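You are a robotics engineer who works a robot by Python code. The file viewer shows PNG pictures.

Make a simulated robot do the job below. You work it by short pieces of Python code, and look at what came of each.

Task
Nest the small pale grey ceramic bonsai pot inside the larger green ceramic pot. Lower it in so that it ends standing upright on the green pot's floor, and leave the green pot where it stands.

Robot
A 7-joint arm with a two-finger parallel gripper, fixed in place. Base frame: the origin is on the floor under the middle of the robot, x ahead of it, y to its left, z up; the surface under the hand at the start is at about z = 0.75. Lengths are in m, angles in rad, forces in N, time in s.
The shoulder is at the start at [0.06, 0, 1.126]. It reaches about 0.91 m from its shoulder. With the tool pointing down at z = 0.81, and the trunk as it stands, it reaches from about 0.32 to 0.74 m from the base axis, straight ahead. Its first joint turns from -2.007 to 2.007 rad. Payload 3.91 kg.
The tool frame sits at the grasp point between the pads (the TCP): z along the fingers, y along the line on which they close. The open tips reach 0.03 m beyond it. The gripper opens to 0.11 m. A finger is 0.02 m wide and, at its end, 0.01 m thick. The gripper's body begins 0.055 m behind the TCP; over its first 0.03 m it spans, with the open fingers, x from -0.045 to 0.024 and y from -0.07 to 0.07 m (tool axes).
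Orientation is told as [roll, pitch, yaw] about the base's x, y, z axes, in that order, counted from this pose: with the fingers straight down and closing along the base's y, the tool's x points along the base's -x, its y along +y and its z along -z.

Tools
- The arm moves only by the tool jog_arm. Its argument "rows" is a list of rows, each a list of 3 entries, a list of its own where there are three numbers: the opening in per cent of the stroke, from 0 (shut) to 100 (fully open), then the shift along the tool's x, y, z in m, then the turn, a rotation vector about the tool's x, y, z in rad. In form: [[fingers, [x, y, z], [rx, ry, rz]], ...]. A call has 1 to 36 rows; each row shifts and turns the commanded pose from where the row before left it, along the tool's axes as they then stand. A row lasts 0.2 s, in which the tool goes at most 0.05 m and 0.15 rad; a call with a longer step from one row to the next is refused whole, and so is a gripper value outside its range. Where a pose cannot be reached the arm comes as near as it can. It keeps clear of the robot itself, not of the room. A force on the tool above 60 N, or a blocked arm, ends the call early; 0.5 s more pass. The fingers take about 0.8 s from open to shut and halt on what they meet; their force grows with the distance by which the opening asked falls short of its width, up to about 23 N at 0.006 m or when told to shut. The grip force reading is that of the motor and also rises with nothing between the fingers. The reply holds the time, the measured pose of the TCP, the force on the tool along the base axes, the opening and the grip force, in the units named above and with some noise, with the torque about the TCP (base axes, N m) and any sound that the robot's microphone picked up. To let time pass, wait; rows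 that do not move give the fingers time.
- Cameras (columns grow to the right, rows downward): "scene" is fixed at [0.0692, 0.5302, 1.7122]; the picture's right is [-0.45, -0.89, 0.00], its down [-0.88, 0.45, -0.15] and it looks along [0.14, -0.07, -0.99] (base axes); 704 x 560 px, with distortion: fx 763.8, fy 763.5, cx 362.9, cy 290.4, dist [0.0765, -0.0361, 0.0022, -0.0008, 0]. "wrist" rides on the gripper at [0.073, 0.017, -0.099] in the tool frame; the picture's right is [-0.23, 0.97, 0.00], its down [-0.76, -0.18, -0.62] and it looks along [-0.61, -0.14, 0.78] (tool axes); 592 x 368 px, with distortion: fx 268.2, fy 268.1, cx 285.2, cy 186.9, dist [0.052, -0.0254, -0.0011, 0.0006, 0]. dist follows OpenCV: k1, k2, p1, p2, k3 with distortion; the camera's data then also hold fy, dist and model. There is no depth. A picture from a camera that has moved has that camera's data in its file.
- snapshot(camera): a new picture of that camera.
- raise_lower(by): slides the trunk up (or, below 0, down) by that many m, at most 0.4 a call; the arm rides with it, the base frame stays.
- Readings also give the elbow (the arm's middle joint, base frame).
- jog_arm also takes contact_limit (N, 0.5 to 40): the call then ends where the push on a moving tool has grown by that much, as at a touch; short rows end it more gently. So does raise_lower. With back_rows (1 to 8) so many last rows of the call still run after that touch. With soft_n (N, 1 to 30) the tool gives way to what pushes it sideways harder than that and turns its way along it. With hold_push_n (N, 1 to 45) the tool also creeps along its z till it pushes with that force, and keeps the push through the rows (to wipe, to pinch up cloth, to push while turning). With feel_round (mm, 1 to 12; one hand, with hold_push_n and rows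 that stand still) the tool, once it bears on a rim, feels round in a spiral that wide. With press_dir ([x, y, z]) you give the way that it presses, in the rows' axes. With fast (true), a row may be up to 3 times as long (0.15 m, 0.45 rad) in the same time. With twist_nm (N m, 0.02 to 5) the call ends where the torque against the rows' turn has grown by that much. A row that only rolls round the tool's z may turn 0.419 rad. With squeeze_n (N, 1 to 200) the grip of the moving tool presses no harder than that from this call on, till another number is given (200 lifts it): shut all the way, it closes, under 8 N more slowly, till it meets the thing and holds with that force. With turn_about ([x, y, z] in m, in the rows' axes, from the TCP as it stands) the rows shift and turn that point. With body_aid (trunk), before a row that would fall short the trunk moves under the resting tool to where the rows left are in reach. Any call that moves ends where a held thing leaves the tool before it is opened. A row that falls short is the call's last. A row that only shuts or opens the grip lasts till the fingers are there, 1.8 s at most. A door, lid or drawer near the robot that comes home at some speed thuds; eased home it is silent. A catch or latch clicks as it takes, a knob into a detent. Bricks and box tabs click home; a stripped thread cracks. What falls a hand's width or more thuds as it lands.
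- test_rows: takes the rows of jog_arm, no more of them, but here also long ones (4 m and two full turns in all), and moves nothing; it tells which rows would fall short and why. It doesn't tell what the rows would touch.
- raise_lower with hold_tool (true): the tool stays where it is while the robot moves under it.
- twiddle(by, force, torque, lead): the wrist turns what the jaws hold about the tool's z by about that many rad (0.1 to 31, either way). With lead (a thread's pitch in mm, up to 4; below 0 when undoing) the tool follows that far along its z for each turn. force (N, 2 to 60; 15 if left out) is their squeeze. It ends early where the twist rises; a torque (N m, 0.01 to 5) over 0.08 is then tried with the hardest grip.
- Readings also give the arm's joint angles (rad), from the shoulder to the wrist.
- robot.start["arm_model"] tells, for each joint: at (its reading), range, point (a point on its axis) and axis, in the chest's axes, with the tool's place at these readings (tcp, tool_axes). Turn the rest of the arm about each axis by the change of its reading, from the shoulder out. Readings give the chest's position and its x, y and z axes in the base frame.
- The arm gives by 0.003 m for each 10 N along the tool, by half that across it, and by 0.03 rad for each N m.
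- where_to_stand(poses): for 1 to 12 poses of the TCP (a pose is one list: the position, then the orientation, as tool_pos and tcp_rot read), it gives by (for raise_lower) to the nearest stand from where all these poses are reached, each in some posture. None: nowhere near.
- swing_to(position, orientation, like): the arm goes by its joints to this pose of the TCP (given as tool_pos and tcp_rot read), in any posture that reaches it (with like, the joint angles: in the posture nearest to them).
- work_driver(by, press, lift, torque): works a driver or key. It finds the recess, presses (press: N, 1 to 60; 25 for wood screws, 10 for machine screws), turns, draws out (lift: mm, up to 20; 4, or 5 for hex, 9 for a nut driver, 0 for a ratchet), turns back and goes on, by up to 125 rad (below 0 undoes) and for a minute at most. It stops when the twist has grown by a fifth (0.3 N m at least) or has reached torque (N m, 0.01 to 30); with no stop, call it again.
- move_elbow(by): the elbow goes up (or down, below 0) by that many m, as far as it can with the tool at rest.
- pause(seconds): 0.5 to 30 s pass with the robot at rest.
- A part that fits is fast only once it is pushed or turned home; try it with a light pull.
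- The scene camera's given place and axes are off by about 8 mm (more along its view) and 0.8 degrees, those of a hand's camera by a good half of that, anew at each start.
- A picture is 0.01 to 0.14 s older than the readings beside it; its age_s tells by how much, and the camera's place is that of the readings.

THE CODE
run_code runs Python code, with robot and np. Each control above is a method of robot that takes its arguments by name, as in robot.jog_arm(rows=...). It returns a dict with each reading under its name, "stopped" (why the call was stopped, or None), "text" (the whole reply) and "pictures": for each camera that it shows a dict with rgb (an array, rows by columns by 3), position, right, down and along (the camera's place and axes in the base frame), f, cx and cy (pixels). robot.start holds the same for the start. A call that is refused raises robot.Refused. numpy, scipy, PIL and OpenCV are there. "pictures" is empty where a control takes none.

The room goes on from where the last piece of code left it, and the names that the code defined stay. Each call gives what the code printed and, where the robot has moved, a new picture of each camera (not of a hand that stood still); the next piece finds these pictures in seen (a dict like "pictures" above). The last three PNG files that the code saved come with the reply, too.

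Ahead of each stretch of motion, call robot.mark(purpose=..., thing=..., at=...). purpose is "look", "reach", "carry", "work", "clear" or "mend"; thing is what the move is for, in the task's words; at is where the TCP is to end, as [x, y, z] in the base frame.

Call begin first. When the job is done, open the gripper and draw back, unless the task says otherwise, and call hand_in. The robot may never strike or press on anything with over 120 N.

Request:
begin()

```text
The code runs in /workdir/runs/start0.
time: 0.0
tool_pos: [0.0331, 0.4064, 1.0527]
tcp_rot: [0.0, 0.001, -0.001]
wrist_force: [-0.2, -0.4, 0.6]
ft_torque: [-0.02, 0.0, 0.01]
width: 0.1097
grasp_force: 0.1
joint angles: [-1.62, 0.379, 0.023, 2.063, -0.012, 0.7, 1.651]
elbow: [0.0514, 0.1761, 1.4733]
trunk travel left (down, up): [-0.711, 0.279]
chest position: [-0.0012, -0.0002, 1.126]
chest axes: [[1.0, -0.0004, -0.0001], [0.0004, 1.0, -0.0001], [0.0001, 0.0001, 1.0]]
at 0 s; pictures: scene, wrist
```

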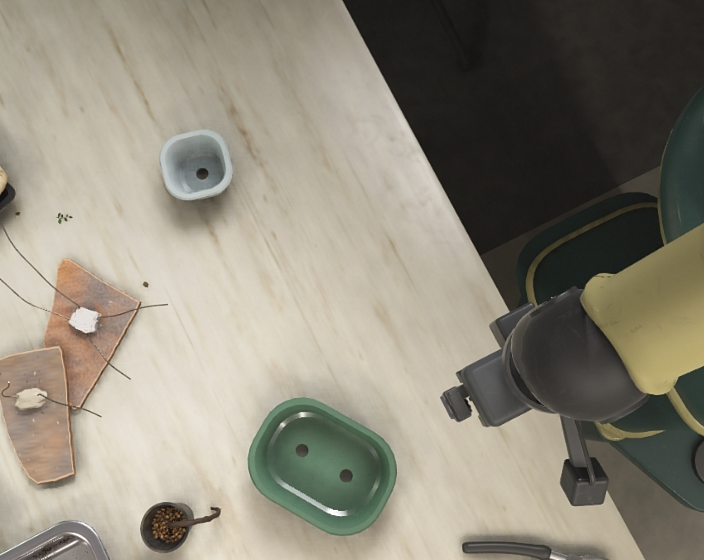

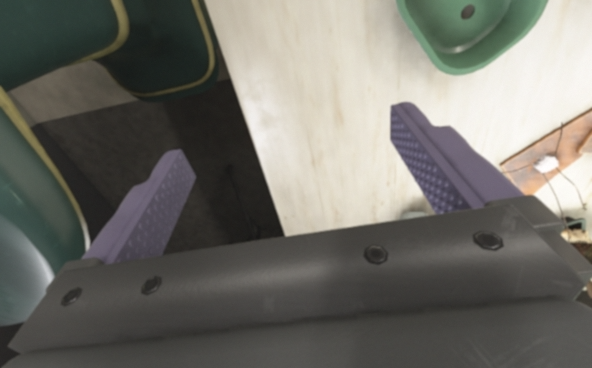

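```python
import cv2
from PIL import Image
s=robot.start
print({k:v for k,v in s.items() if k not in('pictures',)})
for n,p in s['pictures'].items():
    print(n,{k:v for k,v in p.items() if k!='rgb'})
sc=s['pictures']['scene']
im=sc['rgb']
def crop(im,x0,y0,x1,y1,k,name):
    c=cv2.resize(im[y0:y1,x0:x1],None,fx=k,fy=k,interpolation=cv2.INTER_CUBIC)
    Image.fromarray(c).save(name)
crop(im,140,110,260,230,8,'a.png')
crop(im,230,380,410,550,5,'b.png')
crop(s['pictures']['wrist']['rgb'],350,0,592,240,4,'c.png')
```

```text
{'stopped': None, 'text': 'time: 0.0\ntool_pos: [0.0331, 0.4064, 1.0527]\ntcp_rot: [0.0, 0.001, -0.001]\nwrist_force: [-0.2, -0.4, 0.6]\nft_torque: [-0.02, 0.0, 0.01]\nwidth: 0.1097\ngrasp_force: 0.1\njoint angles: [-1.62, 0.379, 0.023, 2.063, -0.012, 0.7, 1.651]\nelbow: [0.0514, 0.1761, 1.4733]\ntrunk travel left (down, up): [-0.711, 0.279]\nchest position: [-0.0012, -0.0002, 1.126]\nchest axes: [[1.0, -0.0004, -0.0001], [0.0004, 1.0, -0.0001], [0.0001, 0.0001, 1.0]]', 'time': 0.0, 'tool_pos': [0.0331, 0.4064, 1.0527], 'tcp_rot': [0.0, 0.001, -0.001], 'wrist_force': [-0.2, -0.4, 0.6], 'ft_torque': [-0.02, 0.0, 0.01], 'width': 0.1097, 'grasp_force': 0.1, 'joint angles': [-1.62, 0.379, 0.023, 2.063, -0.012, 0.7, 1.651], 'elbow': [0.0514, 0.1761, 1.4733], 'trunk travel left (down, up)': [-0.711, 0.279], 'chest position': [-0.0012, -0.0002, 1.126], 'chest axes': [[1.0, -0.0004, -0.0001], [0.0004, 1.0, -0.0001], [0.0001, 0.0001, 1.0]], 'arm_model': {'at': [-1.62036, 0.37874, 0.02217, 2.06368, -0.01292, 0.69953, 1.65108], 'range': [[-1.95477, 1.95477], [-0.31416, 2.70526], [-2.56563, 2.56563], [0.03491, 2.56563], [-2.86234, 2.86234], [-2.00713, 2.00713], [-3.00197, 3.00197]], 'point': [[0.0599, -0.0001, -0.0998], [0.0599, -0.0001, 0.0002], [0.0578, 0.0429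, 0.1085], [0.0502, 0.1781, 0.3473], [0.0433, 0.2707, 0.2952], [0.0324, 0.4066, 0.1331], [0.0324, 0.4066, 0.0631]], 'axis': [[0.0001, 0.0001, -1.0], [-0.9988, -0.0496, -0.0001], [-0.0184, 0.3692, 0.9292], [-0.9975, -0.0702, 0.0081], [-0.0514, 0.6418, -0.7652], [-0.9968, -0.0799, -0.0001], [0.0001, 0.0, -1.0]], 'slides': [False, False, False, False, False, False, False], 'tcp': [0.0324, 0.4066, -0.0719], 'tool_axes': [[-1.0, 0.0003, -0.0001], [0.0003, 1.0, 0.0], [0.0001, 0.0, -1.0]]}}
scene {'position': array([0.0692, 0.5302, 1.7122]), 'right': array([-0.4532, -0.8914,  0.    ]), 'down': array([-0.8807,  0.4478, -0.1546]), 'along': array([ 0.1378, -0.0701, -0.988 ]), 'f': 763.8, 'cx': 362.9, 'cy': 290.4, 'fy': 763.5, 'dist': array([ 0.0765, -0.0361,  0.0022, -0.0008,  0.    ]), 'model': 'radial', 'age_s': 0.092}
wrist {'position': array([-0.0399,  0.4246,  1.1521]), 'right': array([2.291e-01, 9.734e-01, 1.000e-04]), 'down': array([ 0.7622, -0.1794,  0.622 ]), 'along': array([ 0.6055, -0.1424, -0.783 ]), 'f': 268.2, 'cx': 285.2, 'cy': 186.9, 'fy': 268.1, 'dist': array([ 0.052 , -0.0254, -0.0011,  0.0006,  0.    ]), 'model': 'radial', 'age_s': 0.075}
at 0 s; pictures: a.png, b.png, c.png
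```

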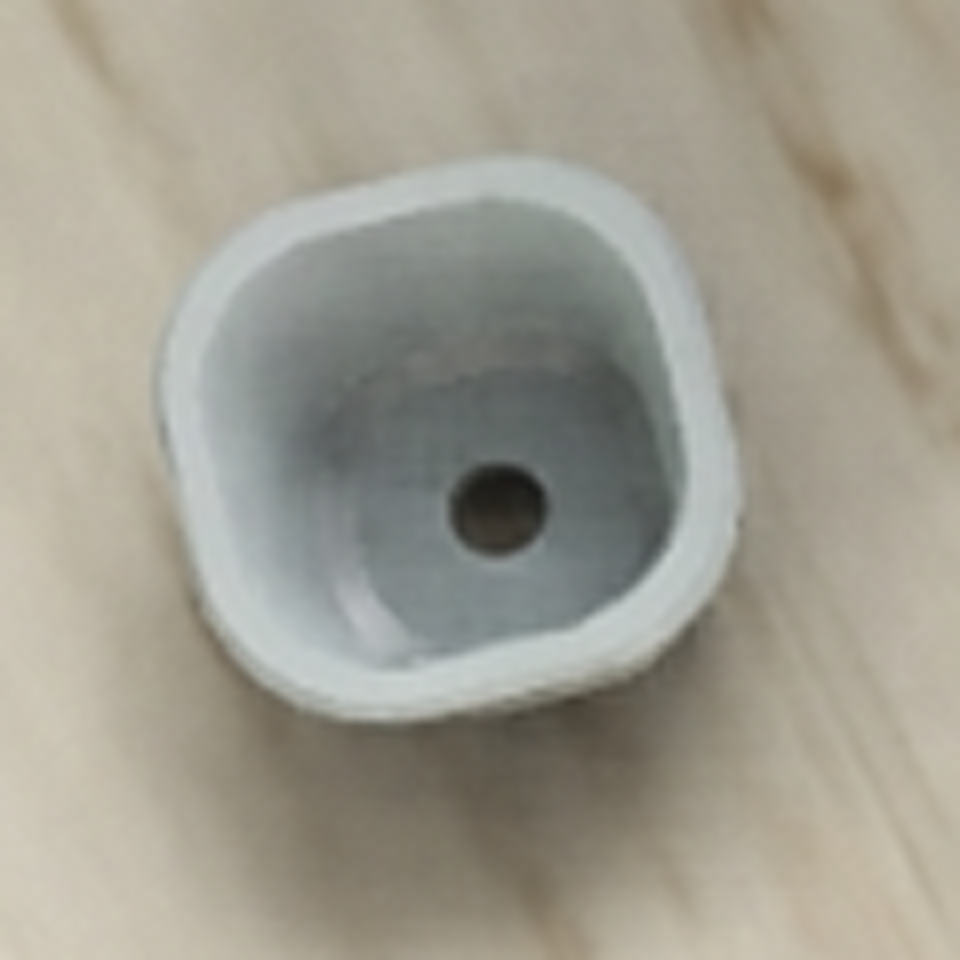

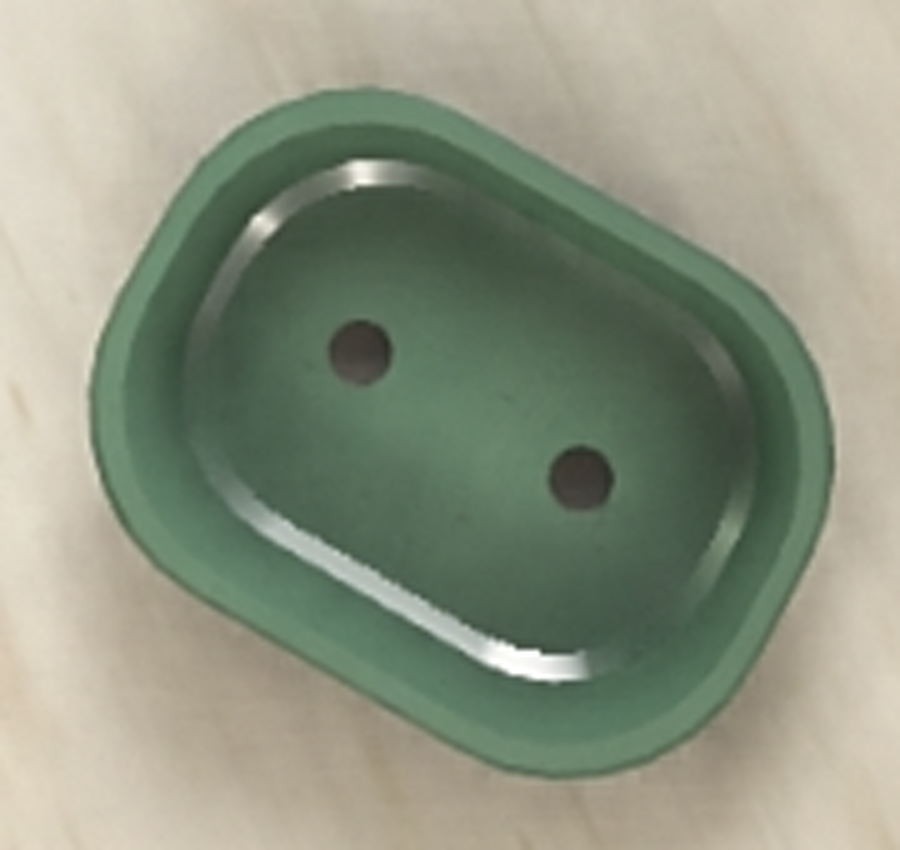

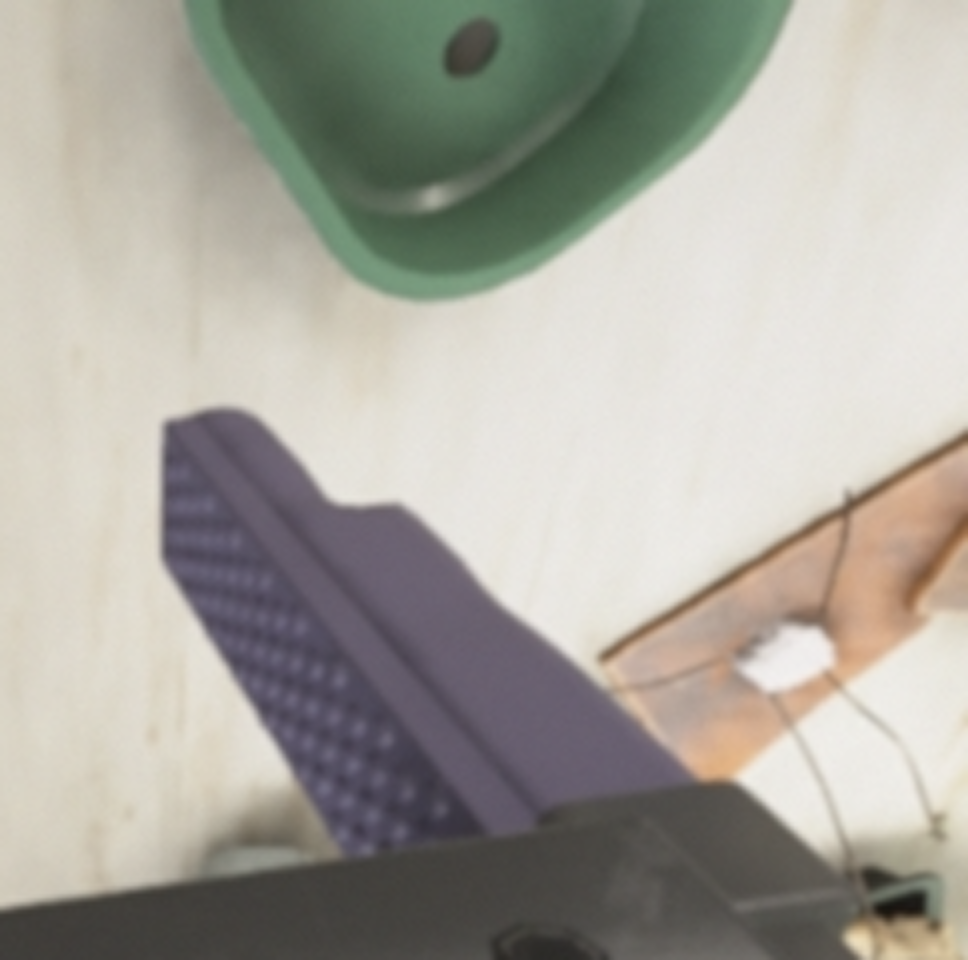

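```python
def ray(p,uv):
    K=np.array([[p['f'],0,p['cx']],[0,p.get('fy',p['f']),p['cy']],[0,0,1]])
    uv=np.array(uv,float).reshape(-1,1,2)
    n=cv2.undistortPoints(uv,K,np.array(p['dist'])).reshape(-1,2)
    d=n[:,:1]*p['right']+n[:,1:]*p['down']+p['along']
    return d/np.linalg.norm(d,axis=1,keepdims=True)
def onz(p,uv,z):
    d=ray(p,uv); t=(z-p['position'][2])/d[:,2]
    return p['position']+d*t[:,None]
def proj(p,X):
    X=np.array(X,float).reshape(-1,3)-p['position']
    c=np.stack([X@p['right'],X@p['down'],X@p['along']],1)
    K=np.array([[p['f'],0,p['cx']],[0,p.get('fy',p['f']),p['cy']],[0,0,1]])
    return cv2.projectPoints(c,np.zeros(3),np.zeros(3),K,np.array(p['dist']))[0].reshape(-1,2)
def tri(obs):
    A=np.zeros((3,3));b=np.zeros(3)
    for p,uv in obs:
        d=ray(p,uv)[0];M=np.eye(3)-np.outer(d,d);A+=M;b+=M@p['position']
    X=np.linalg.solve(A,b)
    return X,[proj(p,X)[0]-uv for p,uv in obs]
np.set_printoptions(precision=4,suppress=True)
wr=s['pictures']['wrist']
def cv(x,y,x0,y0,k): return np.array([x0+(x+.5)/k-.5,y0+(y+.5)/k-.5])
h1=cv(360,352,230,380,5);h2=cv(581,478,230,380,5)
hw=cv(471,48,350,0,4)
print(tri([(sc,h1),(wr,hw)]))
print('stone',tri([(sc,np.array([84,320])),(wr,cv(786,655,350,0,4))]))
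print('tile corner',tri([(sc,np.array([141,302])),(wr,cv(600,660,350,0,4))]))
print(onz(sc,[h1,h2],0.765))
for z in (0.78,0.80,0.82):
    print(z)
    print(onz(sc,[cv(*q,140,110,8) for q in [(385,177),(715,370),(520,700),(185,510),(450,440)]],z))
    print(onz(sc,[cv(*q,230,380,5) for q in [(600,188),(780,615),(330,672),(140,240),(460,430)]],z))
print(onz(sc,[cv(498,510,140,110,8)],0.76))
```

```text
(array([0.0547, 0.6207, 0.7692]), [array([-0.3208,  5.933 ]), array([-4.1618,  6.655 ])])
stone (array([0.321 , 0.7927, 0.7599]), [array([-1.8273,  5.2872]), array([-4.0539,  2.9473])])
tile corner (array([0.3121, 0.7231, 0.7522]), [array([-2.0896,  5.1353]), array([-3.8136,  2.8165])])
[[0.0607 0.6176 0.765 ]
 [0.01   0.5833 0.765 ]]
0.78
[[0.4818 0.5696 0.78  ]
 [0.4298 0.5369 0.78  ]
 [0.395  0.5873 0.78  ]
 [0.4463 0.6208 0.78  ]
 [0.4381 0.579  0.78  ]]
[[ 0.0691  0.5481  0.78  ]
 [-0.038   0.5547  0.78  ]
 [-0.0015  0.6545  0.78  ]
 [ 0.1083  0.6515  0.78  ]
 [ 0.0339  0.6031  0.78  ]]
0.8
[[0.473  0.5688 0.8   ]
 [0.4221 0.5367 0.8   ]
 [0.388  0.586  0.8   ]
 [0.4383 0.6188 0.8   ]
 [0.4302 0.5779 0.8   ]]
[[ 0.0691  0.5477  0.8   ]
 [-0.0357  0.5542  0.8   ]
 [ 0.0001  0.6518  0.8   ]
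 [ 0.1074  0.6489  0.8   ]
 [ 0.0346  0.6015  0.8   ]]
0.82
[[0.4641 0.5679 0.82  ]
 [0.4143 0.5366 0.82  ]
 [0.381  0.5848 0.82  ]
 [0.4302 0.6169 0.82  ]
 [0.4223 0.5769 0.82  ]]
[[ 0.0691  0.5474  0.82  ]
 [-0.0334  0.5536  0.82  ]
 [ 0.0016  0.6492  0.82  ]
 [ 0.1066  0.6463  0.82  ]
 [ 0.0354  0.5999  0.82  ]]
[[0.432  0.5781 0.76  ]]
at 0 s; pictures: none, as the robot has not moved
```

```python
from scipy.spatial.transform import Rotation as Ro
R0=np.diag([-1.,1,-1])
def Rof(rpy): return Ro.from_euler('xyz',rpy).as_matrix()@R0
y1=np.radians(-13);y2=np.radians(-56)
print(robot.where_to_stand(poses=[[0.43,0.578,0.79,0,0,y1],[0.44,0.59,0.79,0,0,y1],[0.44,0.59,0.90,0,0,y1],[0.035,0.60,0.90,0,0,y2],[0.035,0.60,0.80,0,0,y2]]))
def rows_from(poses,p0,Rr0):
    rows=[];p=np.array(p0,float);R=Rr0
    for g,q,Rq in poses:
        rows.append([float(g),(R.T@(np.array(q)-p)).tolist(),Ro.from_matrix(R.T@Rq).as_rotvec().tolist()])
        p=np.array(q,float);R=Rq
    return rows
P=[(100,[0.43,0.578,0.90],Rof([0,0,y1])),(100,[0.43,0.578,0.79],Rof([0,0,y1])),(100,[0.43,0.578,0.90],Rof([0,0,y1])),(100,[0.035,0.6,0.90],Rof([0,0,y2])),(100,[0.035,0.6,0.80],Rof([0,0,y2]))]
print(robot.test_rows(rows=rows_from(P,s['tool_pos'],Rof(s['tcp_rot']))))
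# averaged still pictures
def avg(cam,n=6):
    ps=[robot.snapshot(camera=cam)['pictures'][cam] for _ in range(n)]
    p=dict(ps[0]);p['rgb']=np.mean([q['rgb'].astype(float) for q in ps],0).round().astype(np.uint8)
    for k in('position','right','down','along'): p[k]=np.mean([q[k] for q in ps],0)
    return p
r=robot.snapshot(camera='wrist');print({k:v for k,v in r.items() if k!='pictures'})
S0=avg('scene');W0=avg('wrist')
print({k:v for k,v in W0.items() if k!='rgb'})
crop(S0['rgb'],0,0,704,560,2,'a.png');crop(W0['rgb'],0,0,592,368,2.5,'b.png')
```

```text
{'stopped': None, 'text': 'by: None', 'by': None, 'pictures': {}}
{'stopped': None, 'text': 'every row is in reach', 'every row is in reach': '', 'pictures': {}}
{'stopped': None, 'text': 'taken', 'taken': ''}
{'position': array([-0.0399,  0.4246,  1.1521]), 'right': array([0.2291, 0.9734, 0.0001]), 'down': array([ 0.7622, -0.1794,  0.622 ]), 'along': array([ 0.6055, -0.1424, -0.783 ]), 'f': 268.2, 'cx': 285.2, 'cy': 186.9, 'fy': 268.1, 'dist': array([ 0.052 , -0.0254, -0.0011,  0.0006,  0.    ]), 'model': 'radial', 'age_s': 0.075}
at 0 s; pictures: scene, wrist, a.png, b.png
```

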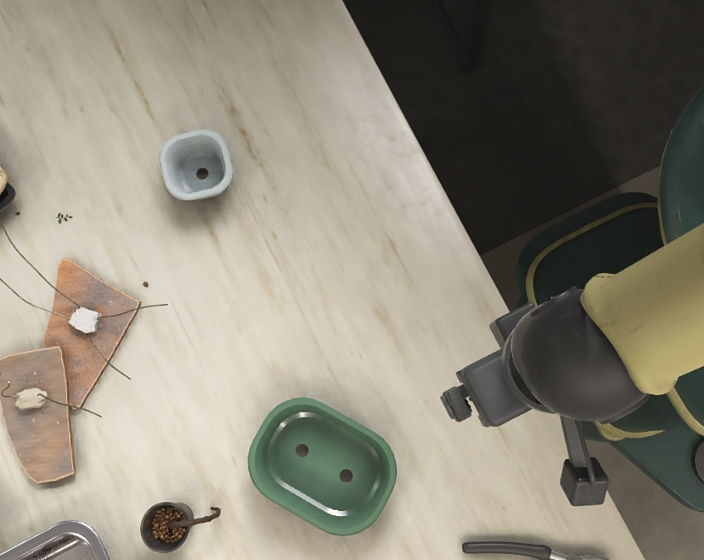

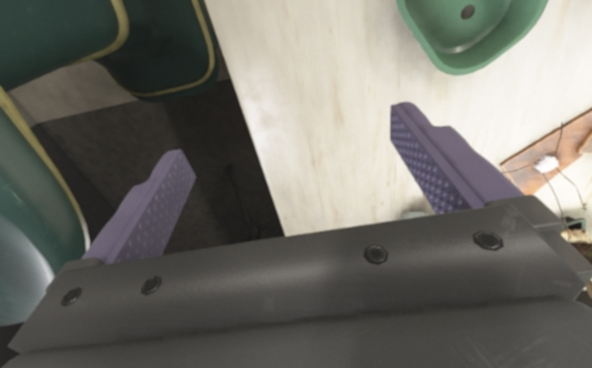

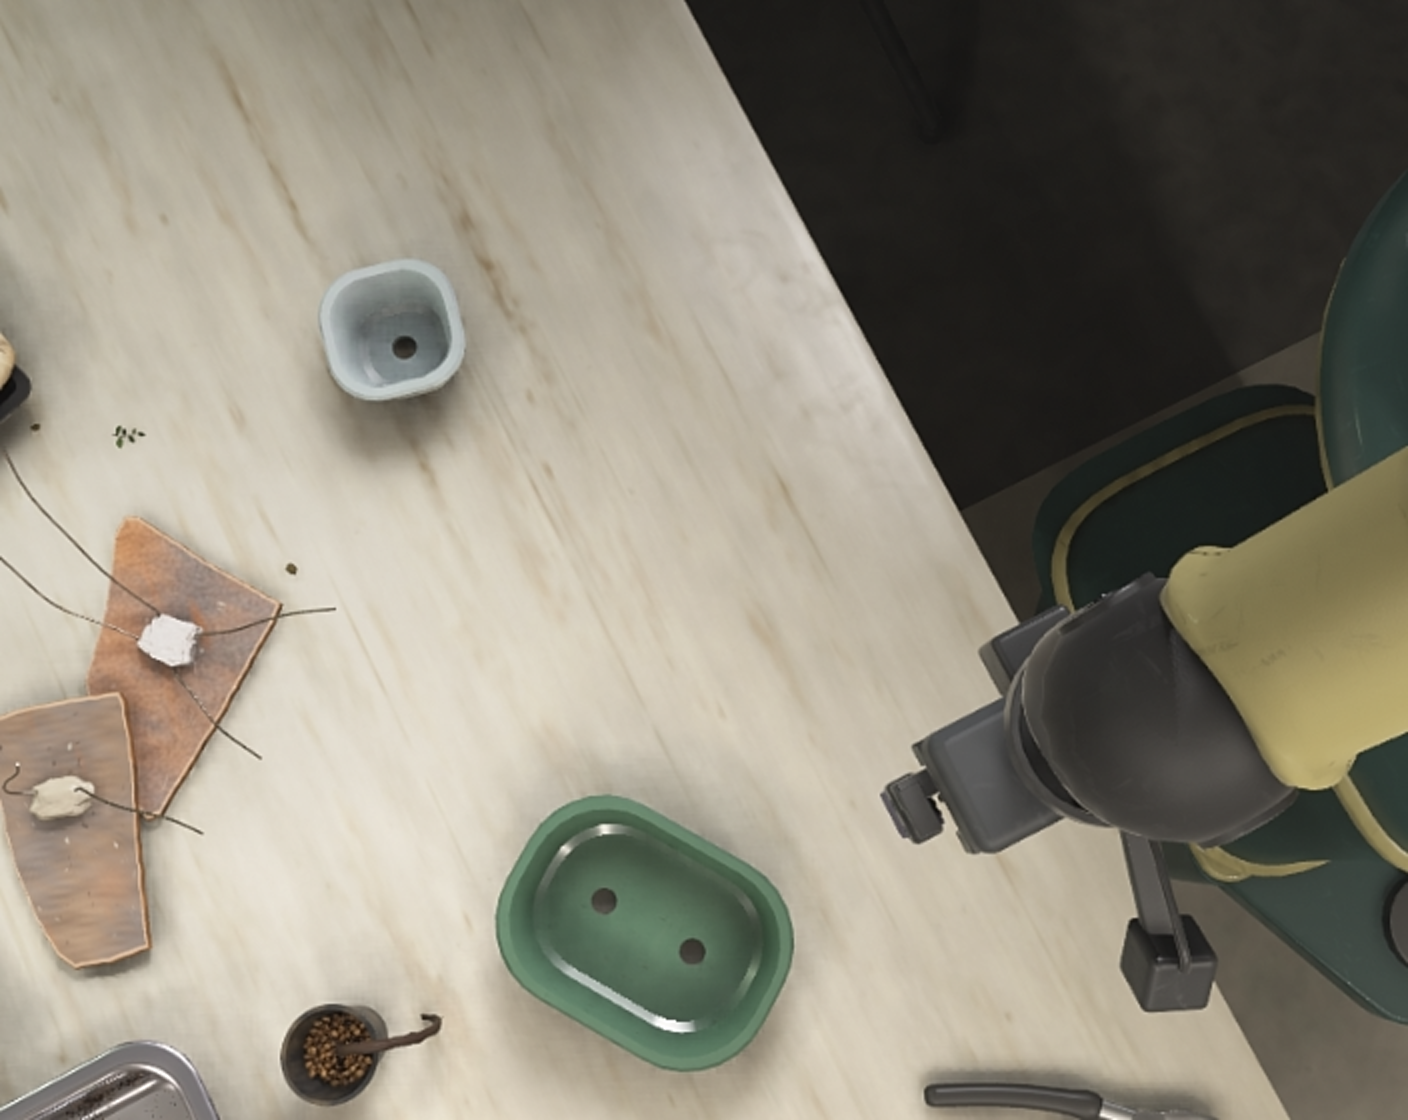

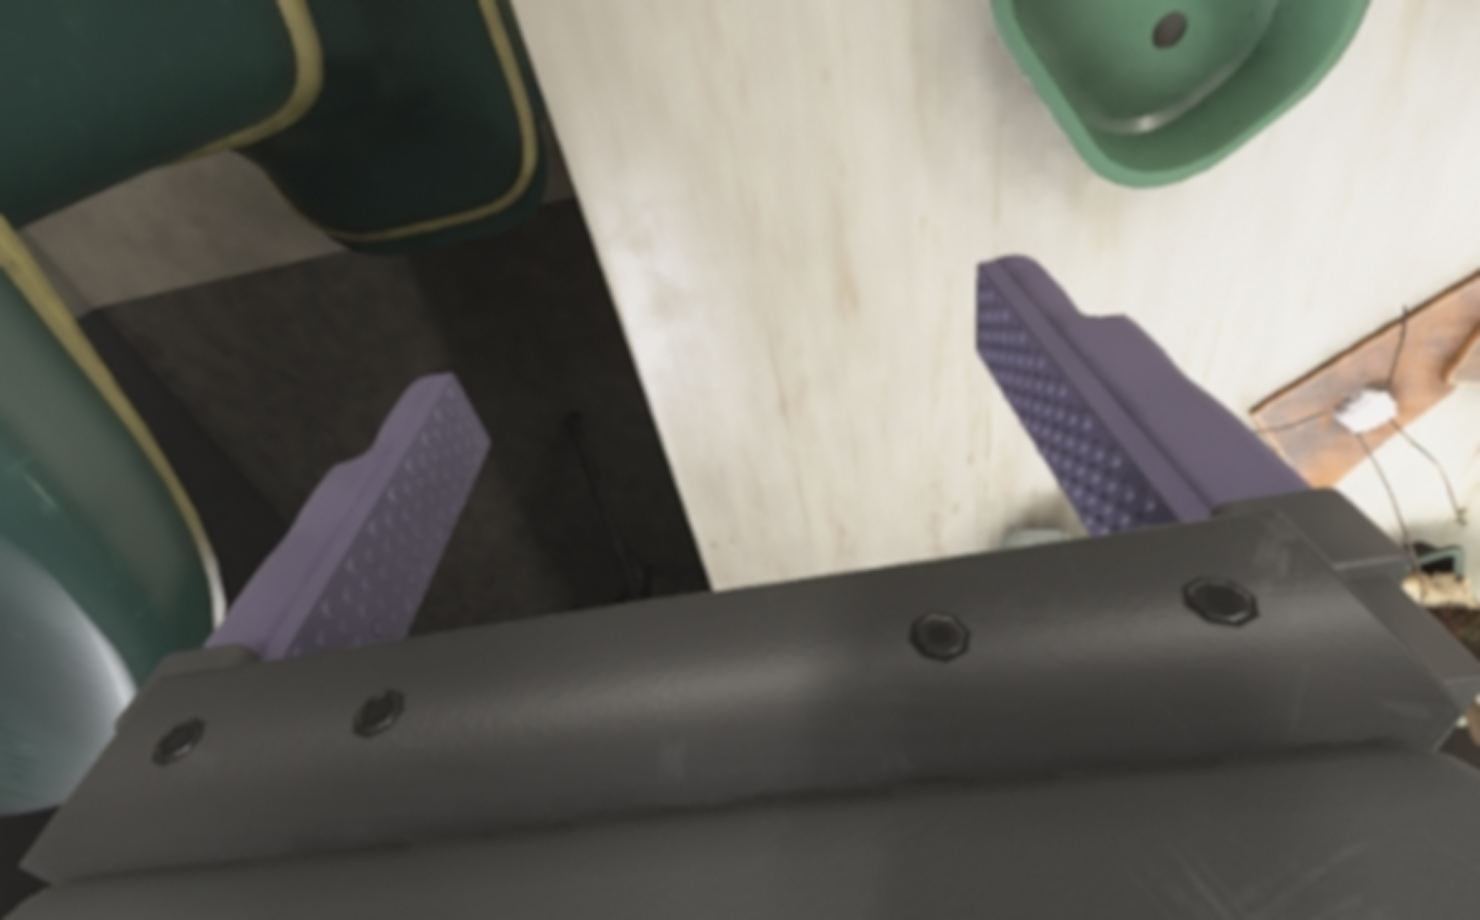

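```python
for q in [[0.43,0.578,0.79,0,0,y1],[0.44,0.59,0.79,0,0,y1],[0.44,0.59,0.90,0,0,y1],[0.43,0.578,0.90,0,0,y1],[0.035,0.60,0.90,0,0,y2],[0.035,0.60,0.80,0,0,y2]]:
    print(q[:3],robot.where_to_stand(poses=[q])['text'])
for x,y in [(0.435,0.583),(0.44,0.59),(0.45,0.59),(0.45,0.60)]:
    P=[(100,[x,y,0.90],Rof([0,0,y1])),(100,[x,y,0.79],Rof([0,0,y1]))]
    print(x,y,robot.test_rows(rows=rows_from(P,s['tool_pos'],Rof(s['tcp_rot'])))['text'])
# finger tip corners as predicted
R=Rof(s['tcp_rot']);p=np.array(s['tool_pos'])
tips=np.array([[0.01,0.055,0.03],[-0.01,0.055,0.03],[0.01,-0.055,0.03],[-0.01,-0.055,0.03]])
print(proj(W0,p+tips@R.T))
print([cv(*q,0,0,2.5) for q in[(977,265),(977,347),(453,372),(490,441)]])
print(proj(S0,p+np.array([[0.01,0.065,0.03],[-0.01,0.065,0.03]])@R.T))
crop(S0['rgb'],425,340,545,440,8,'a.png')
crop(W0['rgb'],140,80,460,220,4,'b.png')
```

```text
[0.43, 0.578, 0.79] by: None
[0.44, 0.59, 0.79] by: None
[0.44, 0.59, 0.9] by: None
[0.43, 0.578, 0.9] by: None
[0.035, 0.6, 0.9] by: 0.0
[0.035, 0.6, 0.8] by: -0.1
0.435 0.583 every row is in reach
0.44 0.59 would fall short: row 2 (row 2: the arm is stretched; short by 0.061 m and 0.0 rad; the last pose is in reach with the trunk moved by -0.1 m; with body_aid the robot looks for a place from which the rows are in reach)
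0.45 0.59 would fall short: row 1, 2 (row 1: the arm is stretched; short by 0.005 m and 0.0 rad; no clear posture reaches the last pose from here; it does with the tool turned by [0.506, -0.122, 0.0] rad about the base axes; with body_aid the robot looks for a place from which the rows are in reach)
0.45 0.6 would fall short: row 1, 2 (row 1: the arm is stretched; short by 0.016 m and 0.0 rad; no clear posture reaches the last pose from here; it does with the tool turned by [0.506, -0.122, 0.0] rad about the base axes; with body_aid the robot looks for a place from which the rows are in reach)
[[386.8053 107.95  ]
 [386.5625 142.8509]
 [182.7103 151.8839]
 [198.2234 179.9472]]
[array([390.5, 105.7]), array([390.5, 138.5]), array([180.9, 148.5]), array([195.7, 176.1])]
[[445.627  426.8754]
 [435.0552 406.3829]]
at 0 s; pictures: scene, wrist, a.png, b.png
```

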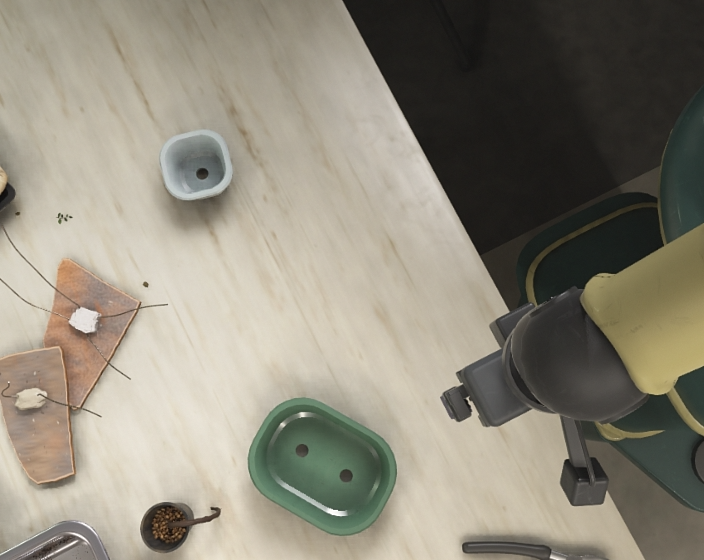

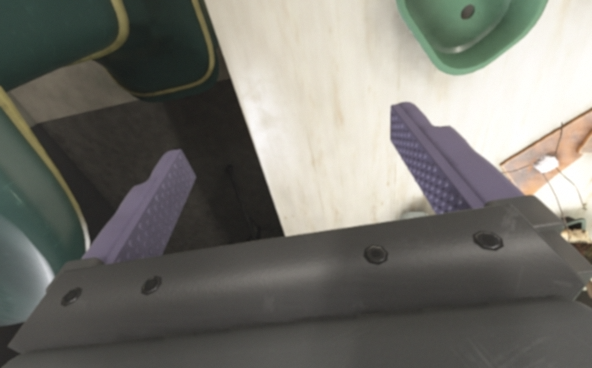

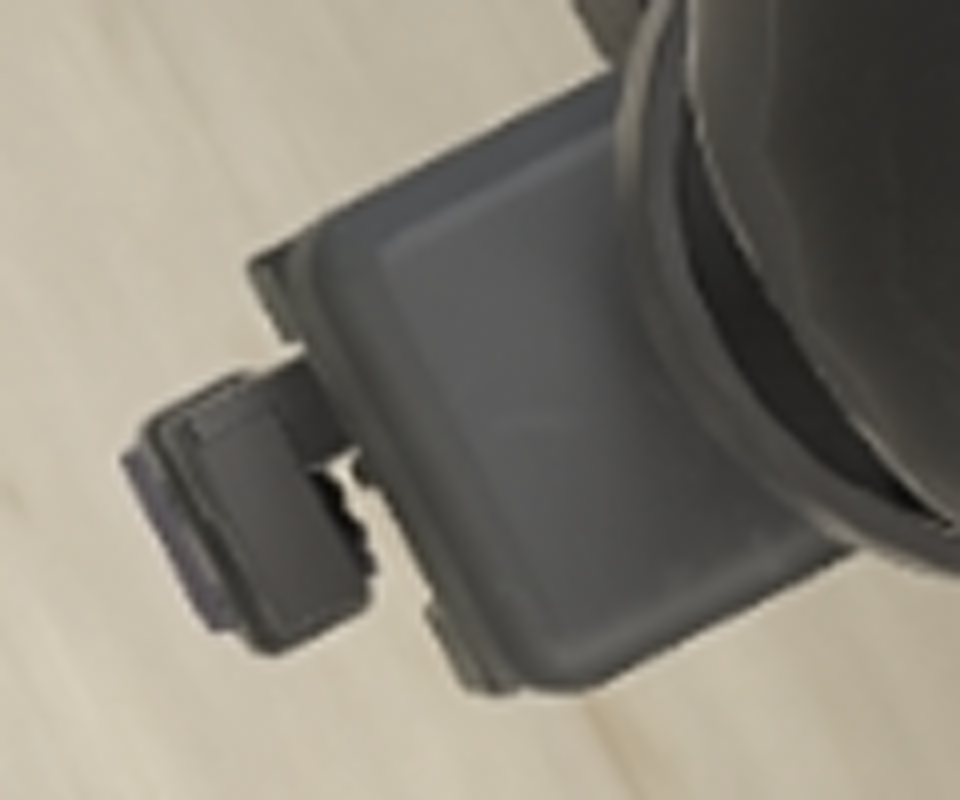

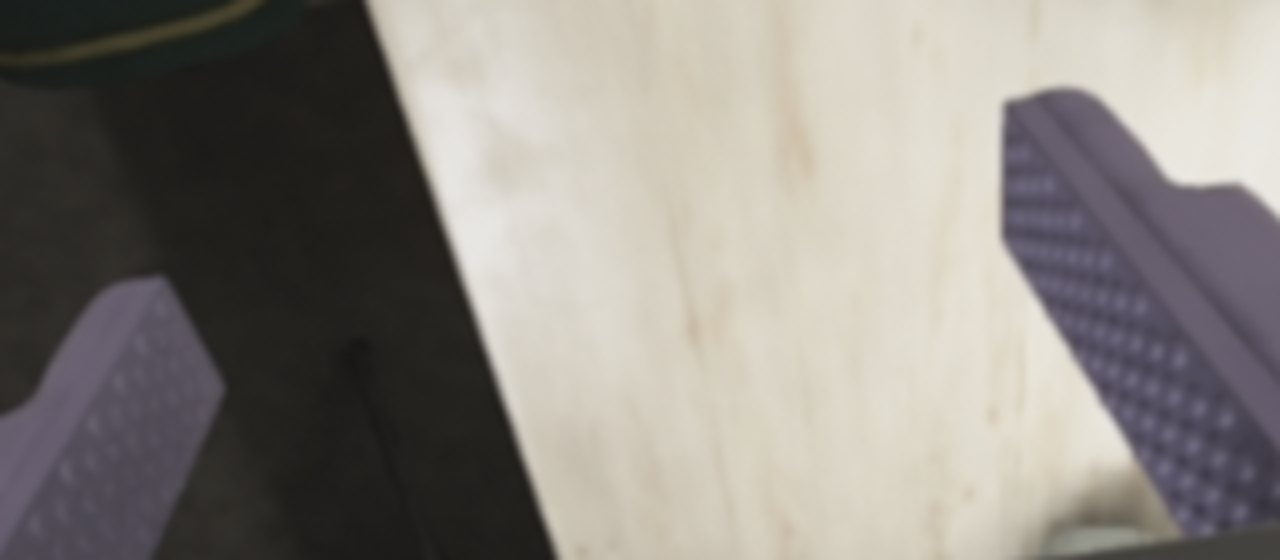

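```python
from scipy.spatial.transform import Slerp
def path(pts,yaws,n,g=100,ease=True):
    # Bezier through control points, eased in arc length
    pts=np.array(pts,float)
    from scipy.special import comb
    k=len(pts)-1;t=np.linspace(0,1,400)
    B=sum(comb(k,i)*(t**i*(1-t)**(k-i))[:,None]*pts[i] for i in range(k+1))
    L=np.r_[0,np.cumsum(np.linalg.norm(np.diff(B,axis=0),axis=1))];L/=L[-1]
    out=[]
    for i in range(1,n+1):
        u=i/n
        if ease:u=0.25*u+0.75*(3*u*u-2*u**3)
        q=np.array([np.interp(u,L,B[:,j]) for j in range(3)])
        out.append((g,q,Rof([0,0,yaws[0]+(yaws[1]-yaws[0])*u])))
    return out
robot.mark(purpose='reach',thing='small pale grey ceramic bonsai pot',at=[0.427,0.585,0.795])
r1=robot.raise_lower(by=-0.1);print(r1['text'])
W1=avg('wrist',3);S1=avg('scene',1)
p0=np.array(r1['tool_pos'])
P=path([p0,[0.375,0.565,0.90]],[r1['tcp_rot'][2],y1],12)
rows=rows_from(P,p0,Rof(r1['tcp_rot']))
t=robot.test_rows(rows=rows)['text'];print(t)
if 'every row' in t:
    r2=robot.jog_arm(rows=rows);print(r2['text'])
    cmd=P[-1]
    W2=avg('wrist',4);S2=avg('scene',2)
    crop(W1['rgb'],0,0,592,368,2.5,'a.png');crop(W2['rgb'],0,0,592,368,2.5,'b.png')
```

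```text
time: 1.8
tool_pos: [0.0328, 0.4076, 0.9534]
tcp_rot: [0.0, 0.001, -0.001]
wrist_force: [-0.4, 0.0, -0.3]
ft_torque: [-0.01, -0.03, -0.01]
width: 0.1097
grasp_force: 0.1
joint angles: [-1.623, 0.379, 0.019, 2.063, -0.01, 0.702, 1.649]
elbow: [0.0505, 0.1775, 1.3743]
trunk travel left (down, up): [-0.611, 0.379]
chest position: [0.0002, 0.0006, 1.0252]
chest axes: [[1.0, -0.0004, -0.0001], [0.0004, 1.0, -0.0002], [0.0001, 0.0002, 1.0]]
every row is in reach
time: 5.2
tool_pos: [0.3768, 0.5633, 0.9013]
tcp_rot: [0.002, -0.005, -0.224]
wrist_force: [0.6, 0.9, 0.1]
ft_torque: [-0.01, 0.0, -0.01]
width: 0.1097
grasp_force: 0.0
joint angles: [-1.082, 1.0, -0.052, 1.007, 0.044, 1.133, 1.26]
elbow: [0.2224, 0.3054, 1.2021]
joints allow a turn about the tool's z of: [2.094, -4.712]
trunk travel left (down, up): [-0.611, 0.379]
chest position: [0.0006, -0.0011, 1.0255]
chest axes: [[1.0, 0.0007, -0.0004], [-0.0007, 1.0, -0.0001], [0.0004, 0.0001, 1.0]]
at 5 s; pictures: scene, wrist, a.png, b.png
```

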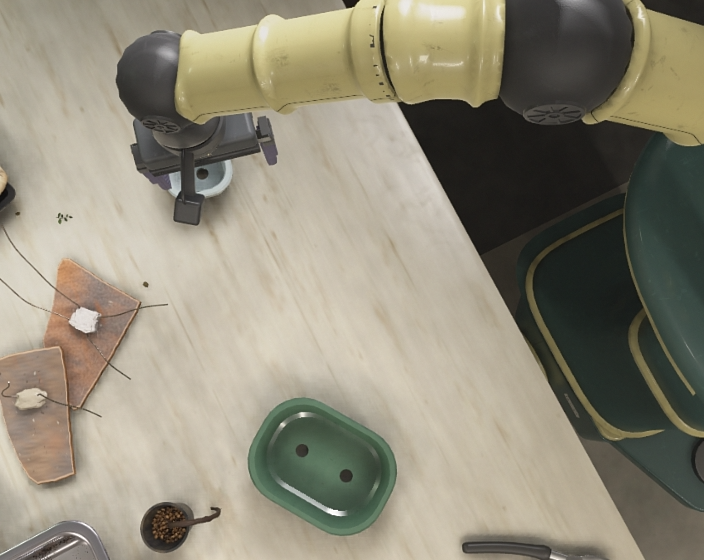

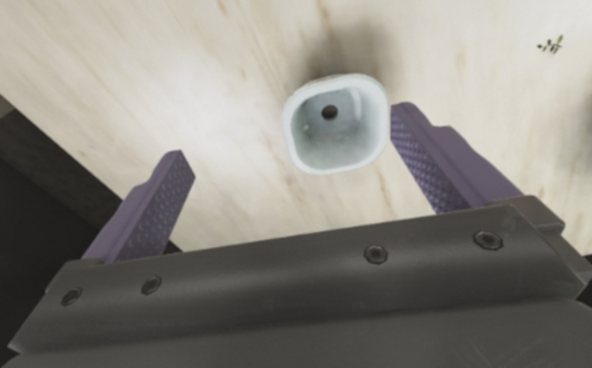

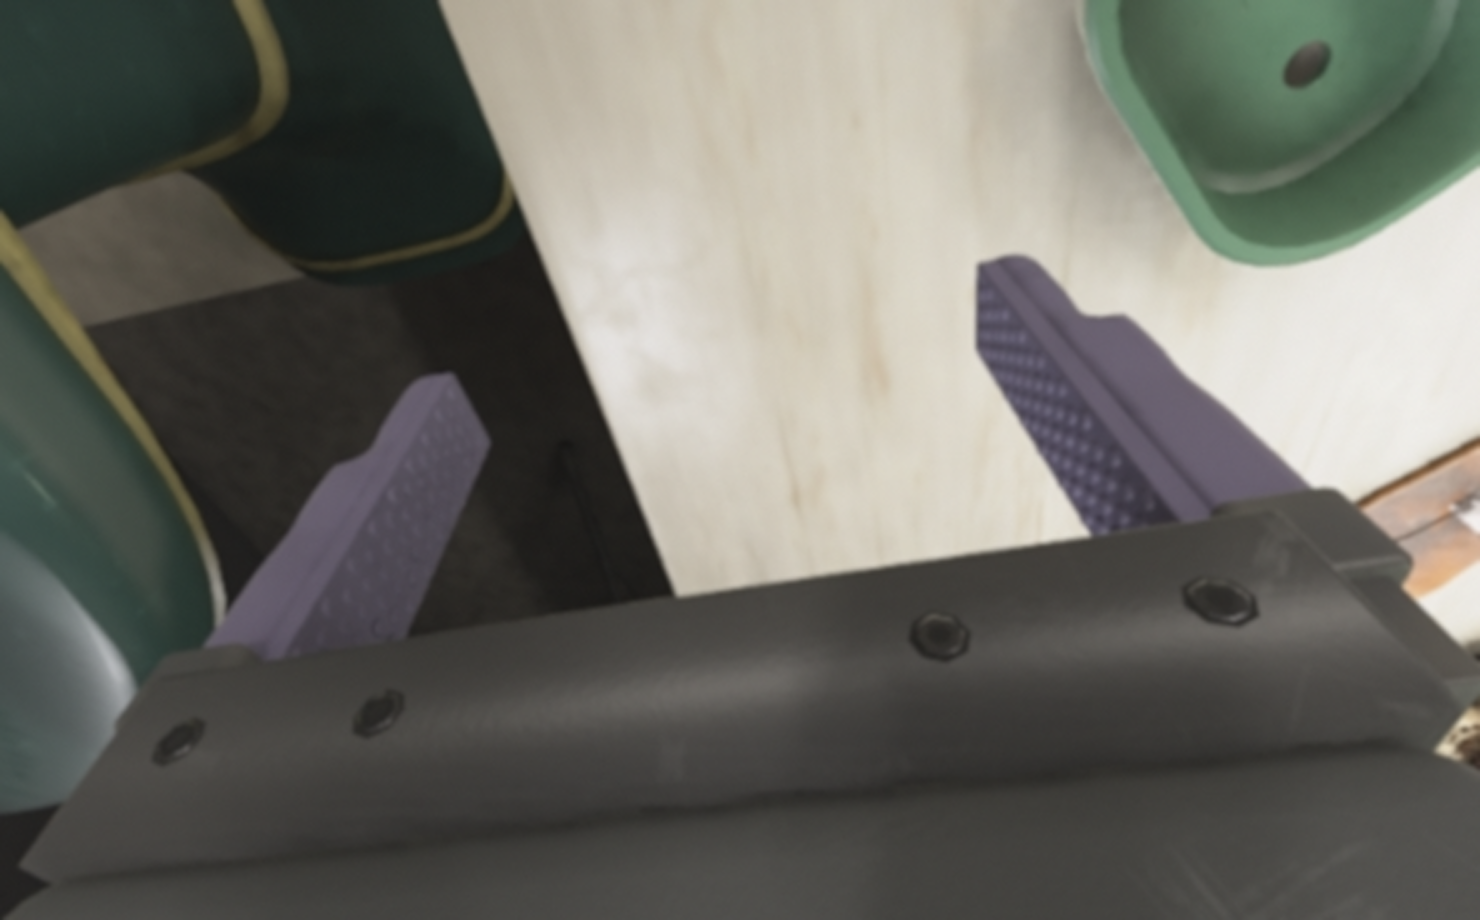

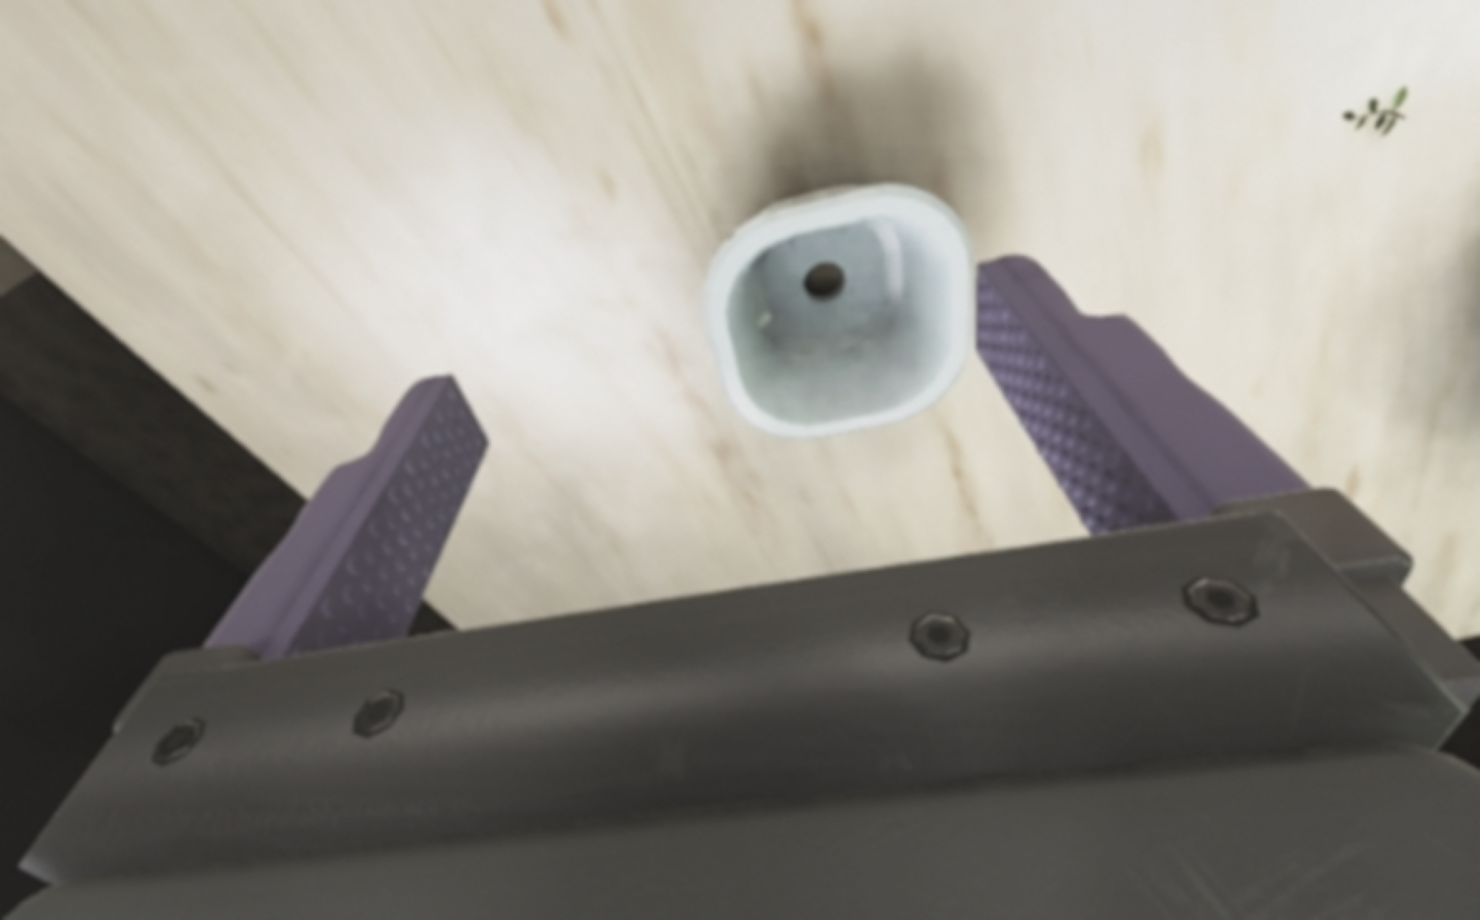

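```python
def ortho(p,z,x0,x1,y0,y1_,res):
    xs=np.arange(x0,x1,res);ys=np.arange(y1_,y0,-res)
    X,Y=np.meshgrid(xs,ys)
    uv=proj(p,np.stack([X.ravel(),Y.ravel(),np.full(X.size,z)],1)).reshape(*X.shape,2).astype(np.float32)
    return cv2.remap(p['rgb'],uv[...,0],uv[...,1],cv2.INTER_CUBIC),uv
o=[ortho(p,0.75,-0.05,0.70,0.30,0.85,0.001)[0] for p in(S0,W0,W1,W2)]
Image.fromarray(np.vstack([np.hstack(o[:2]),np.hstack(o[2:])])).save('a.png')
crop(W2['rgb'],270,60,410,190,8,'b.png')
crop(S2['rgb'],120,100,290,230,7,'c.png')
```

```text
at 5 s; pictures: a.png, b.png, c.png
```

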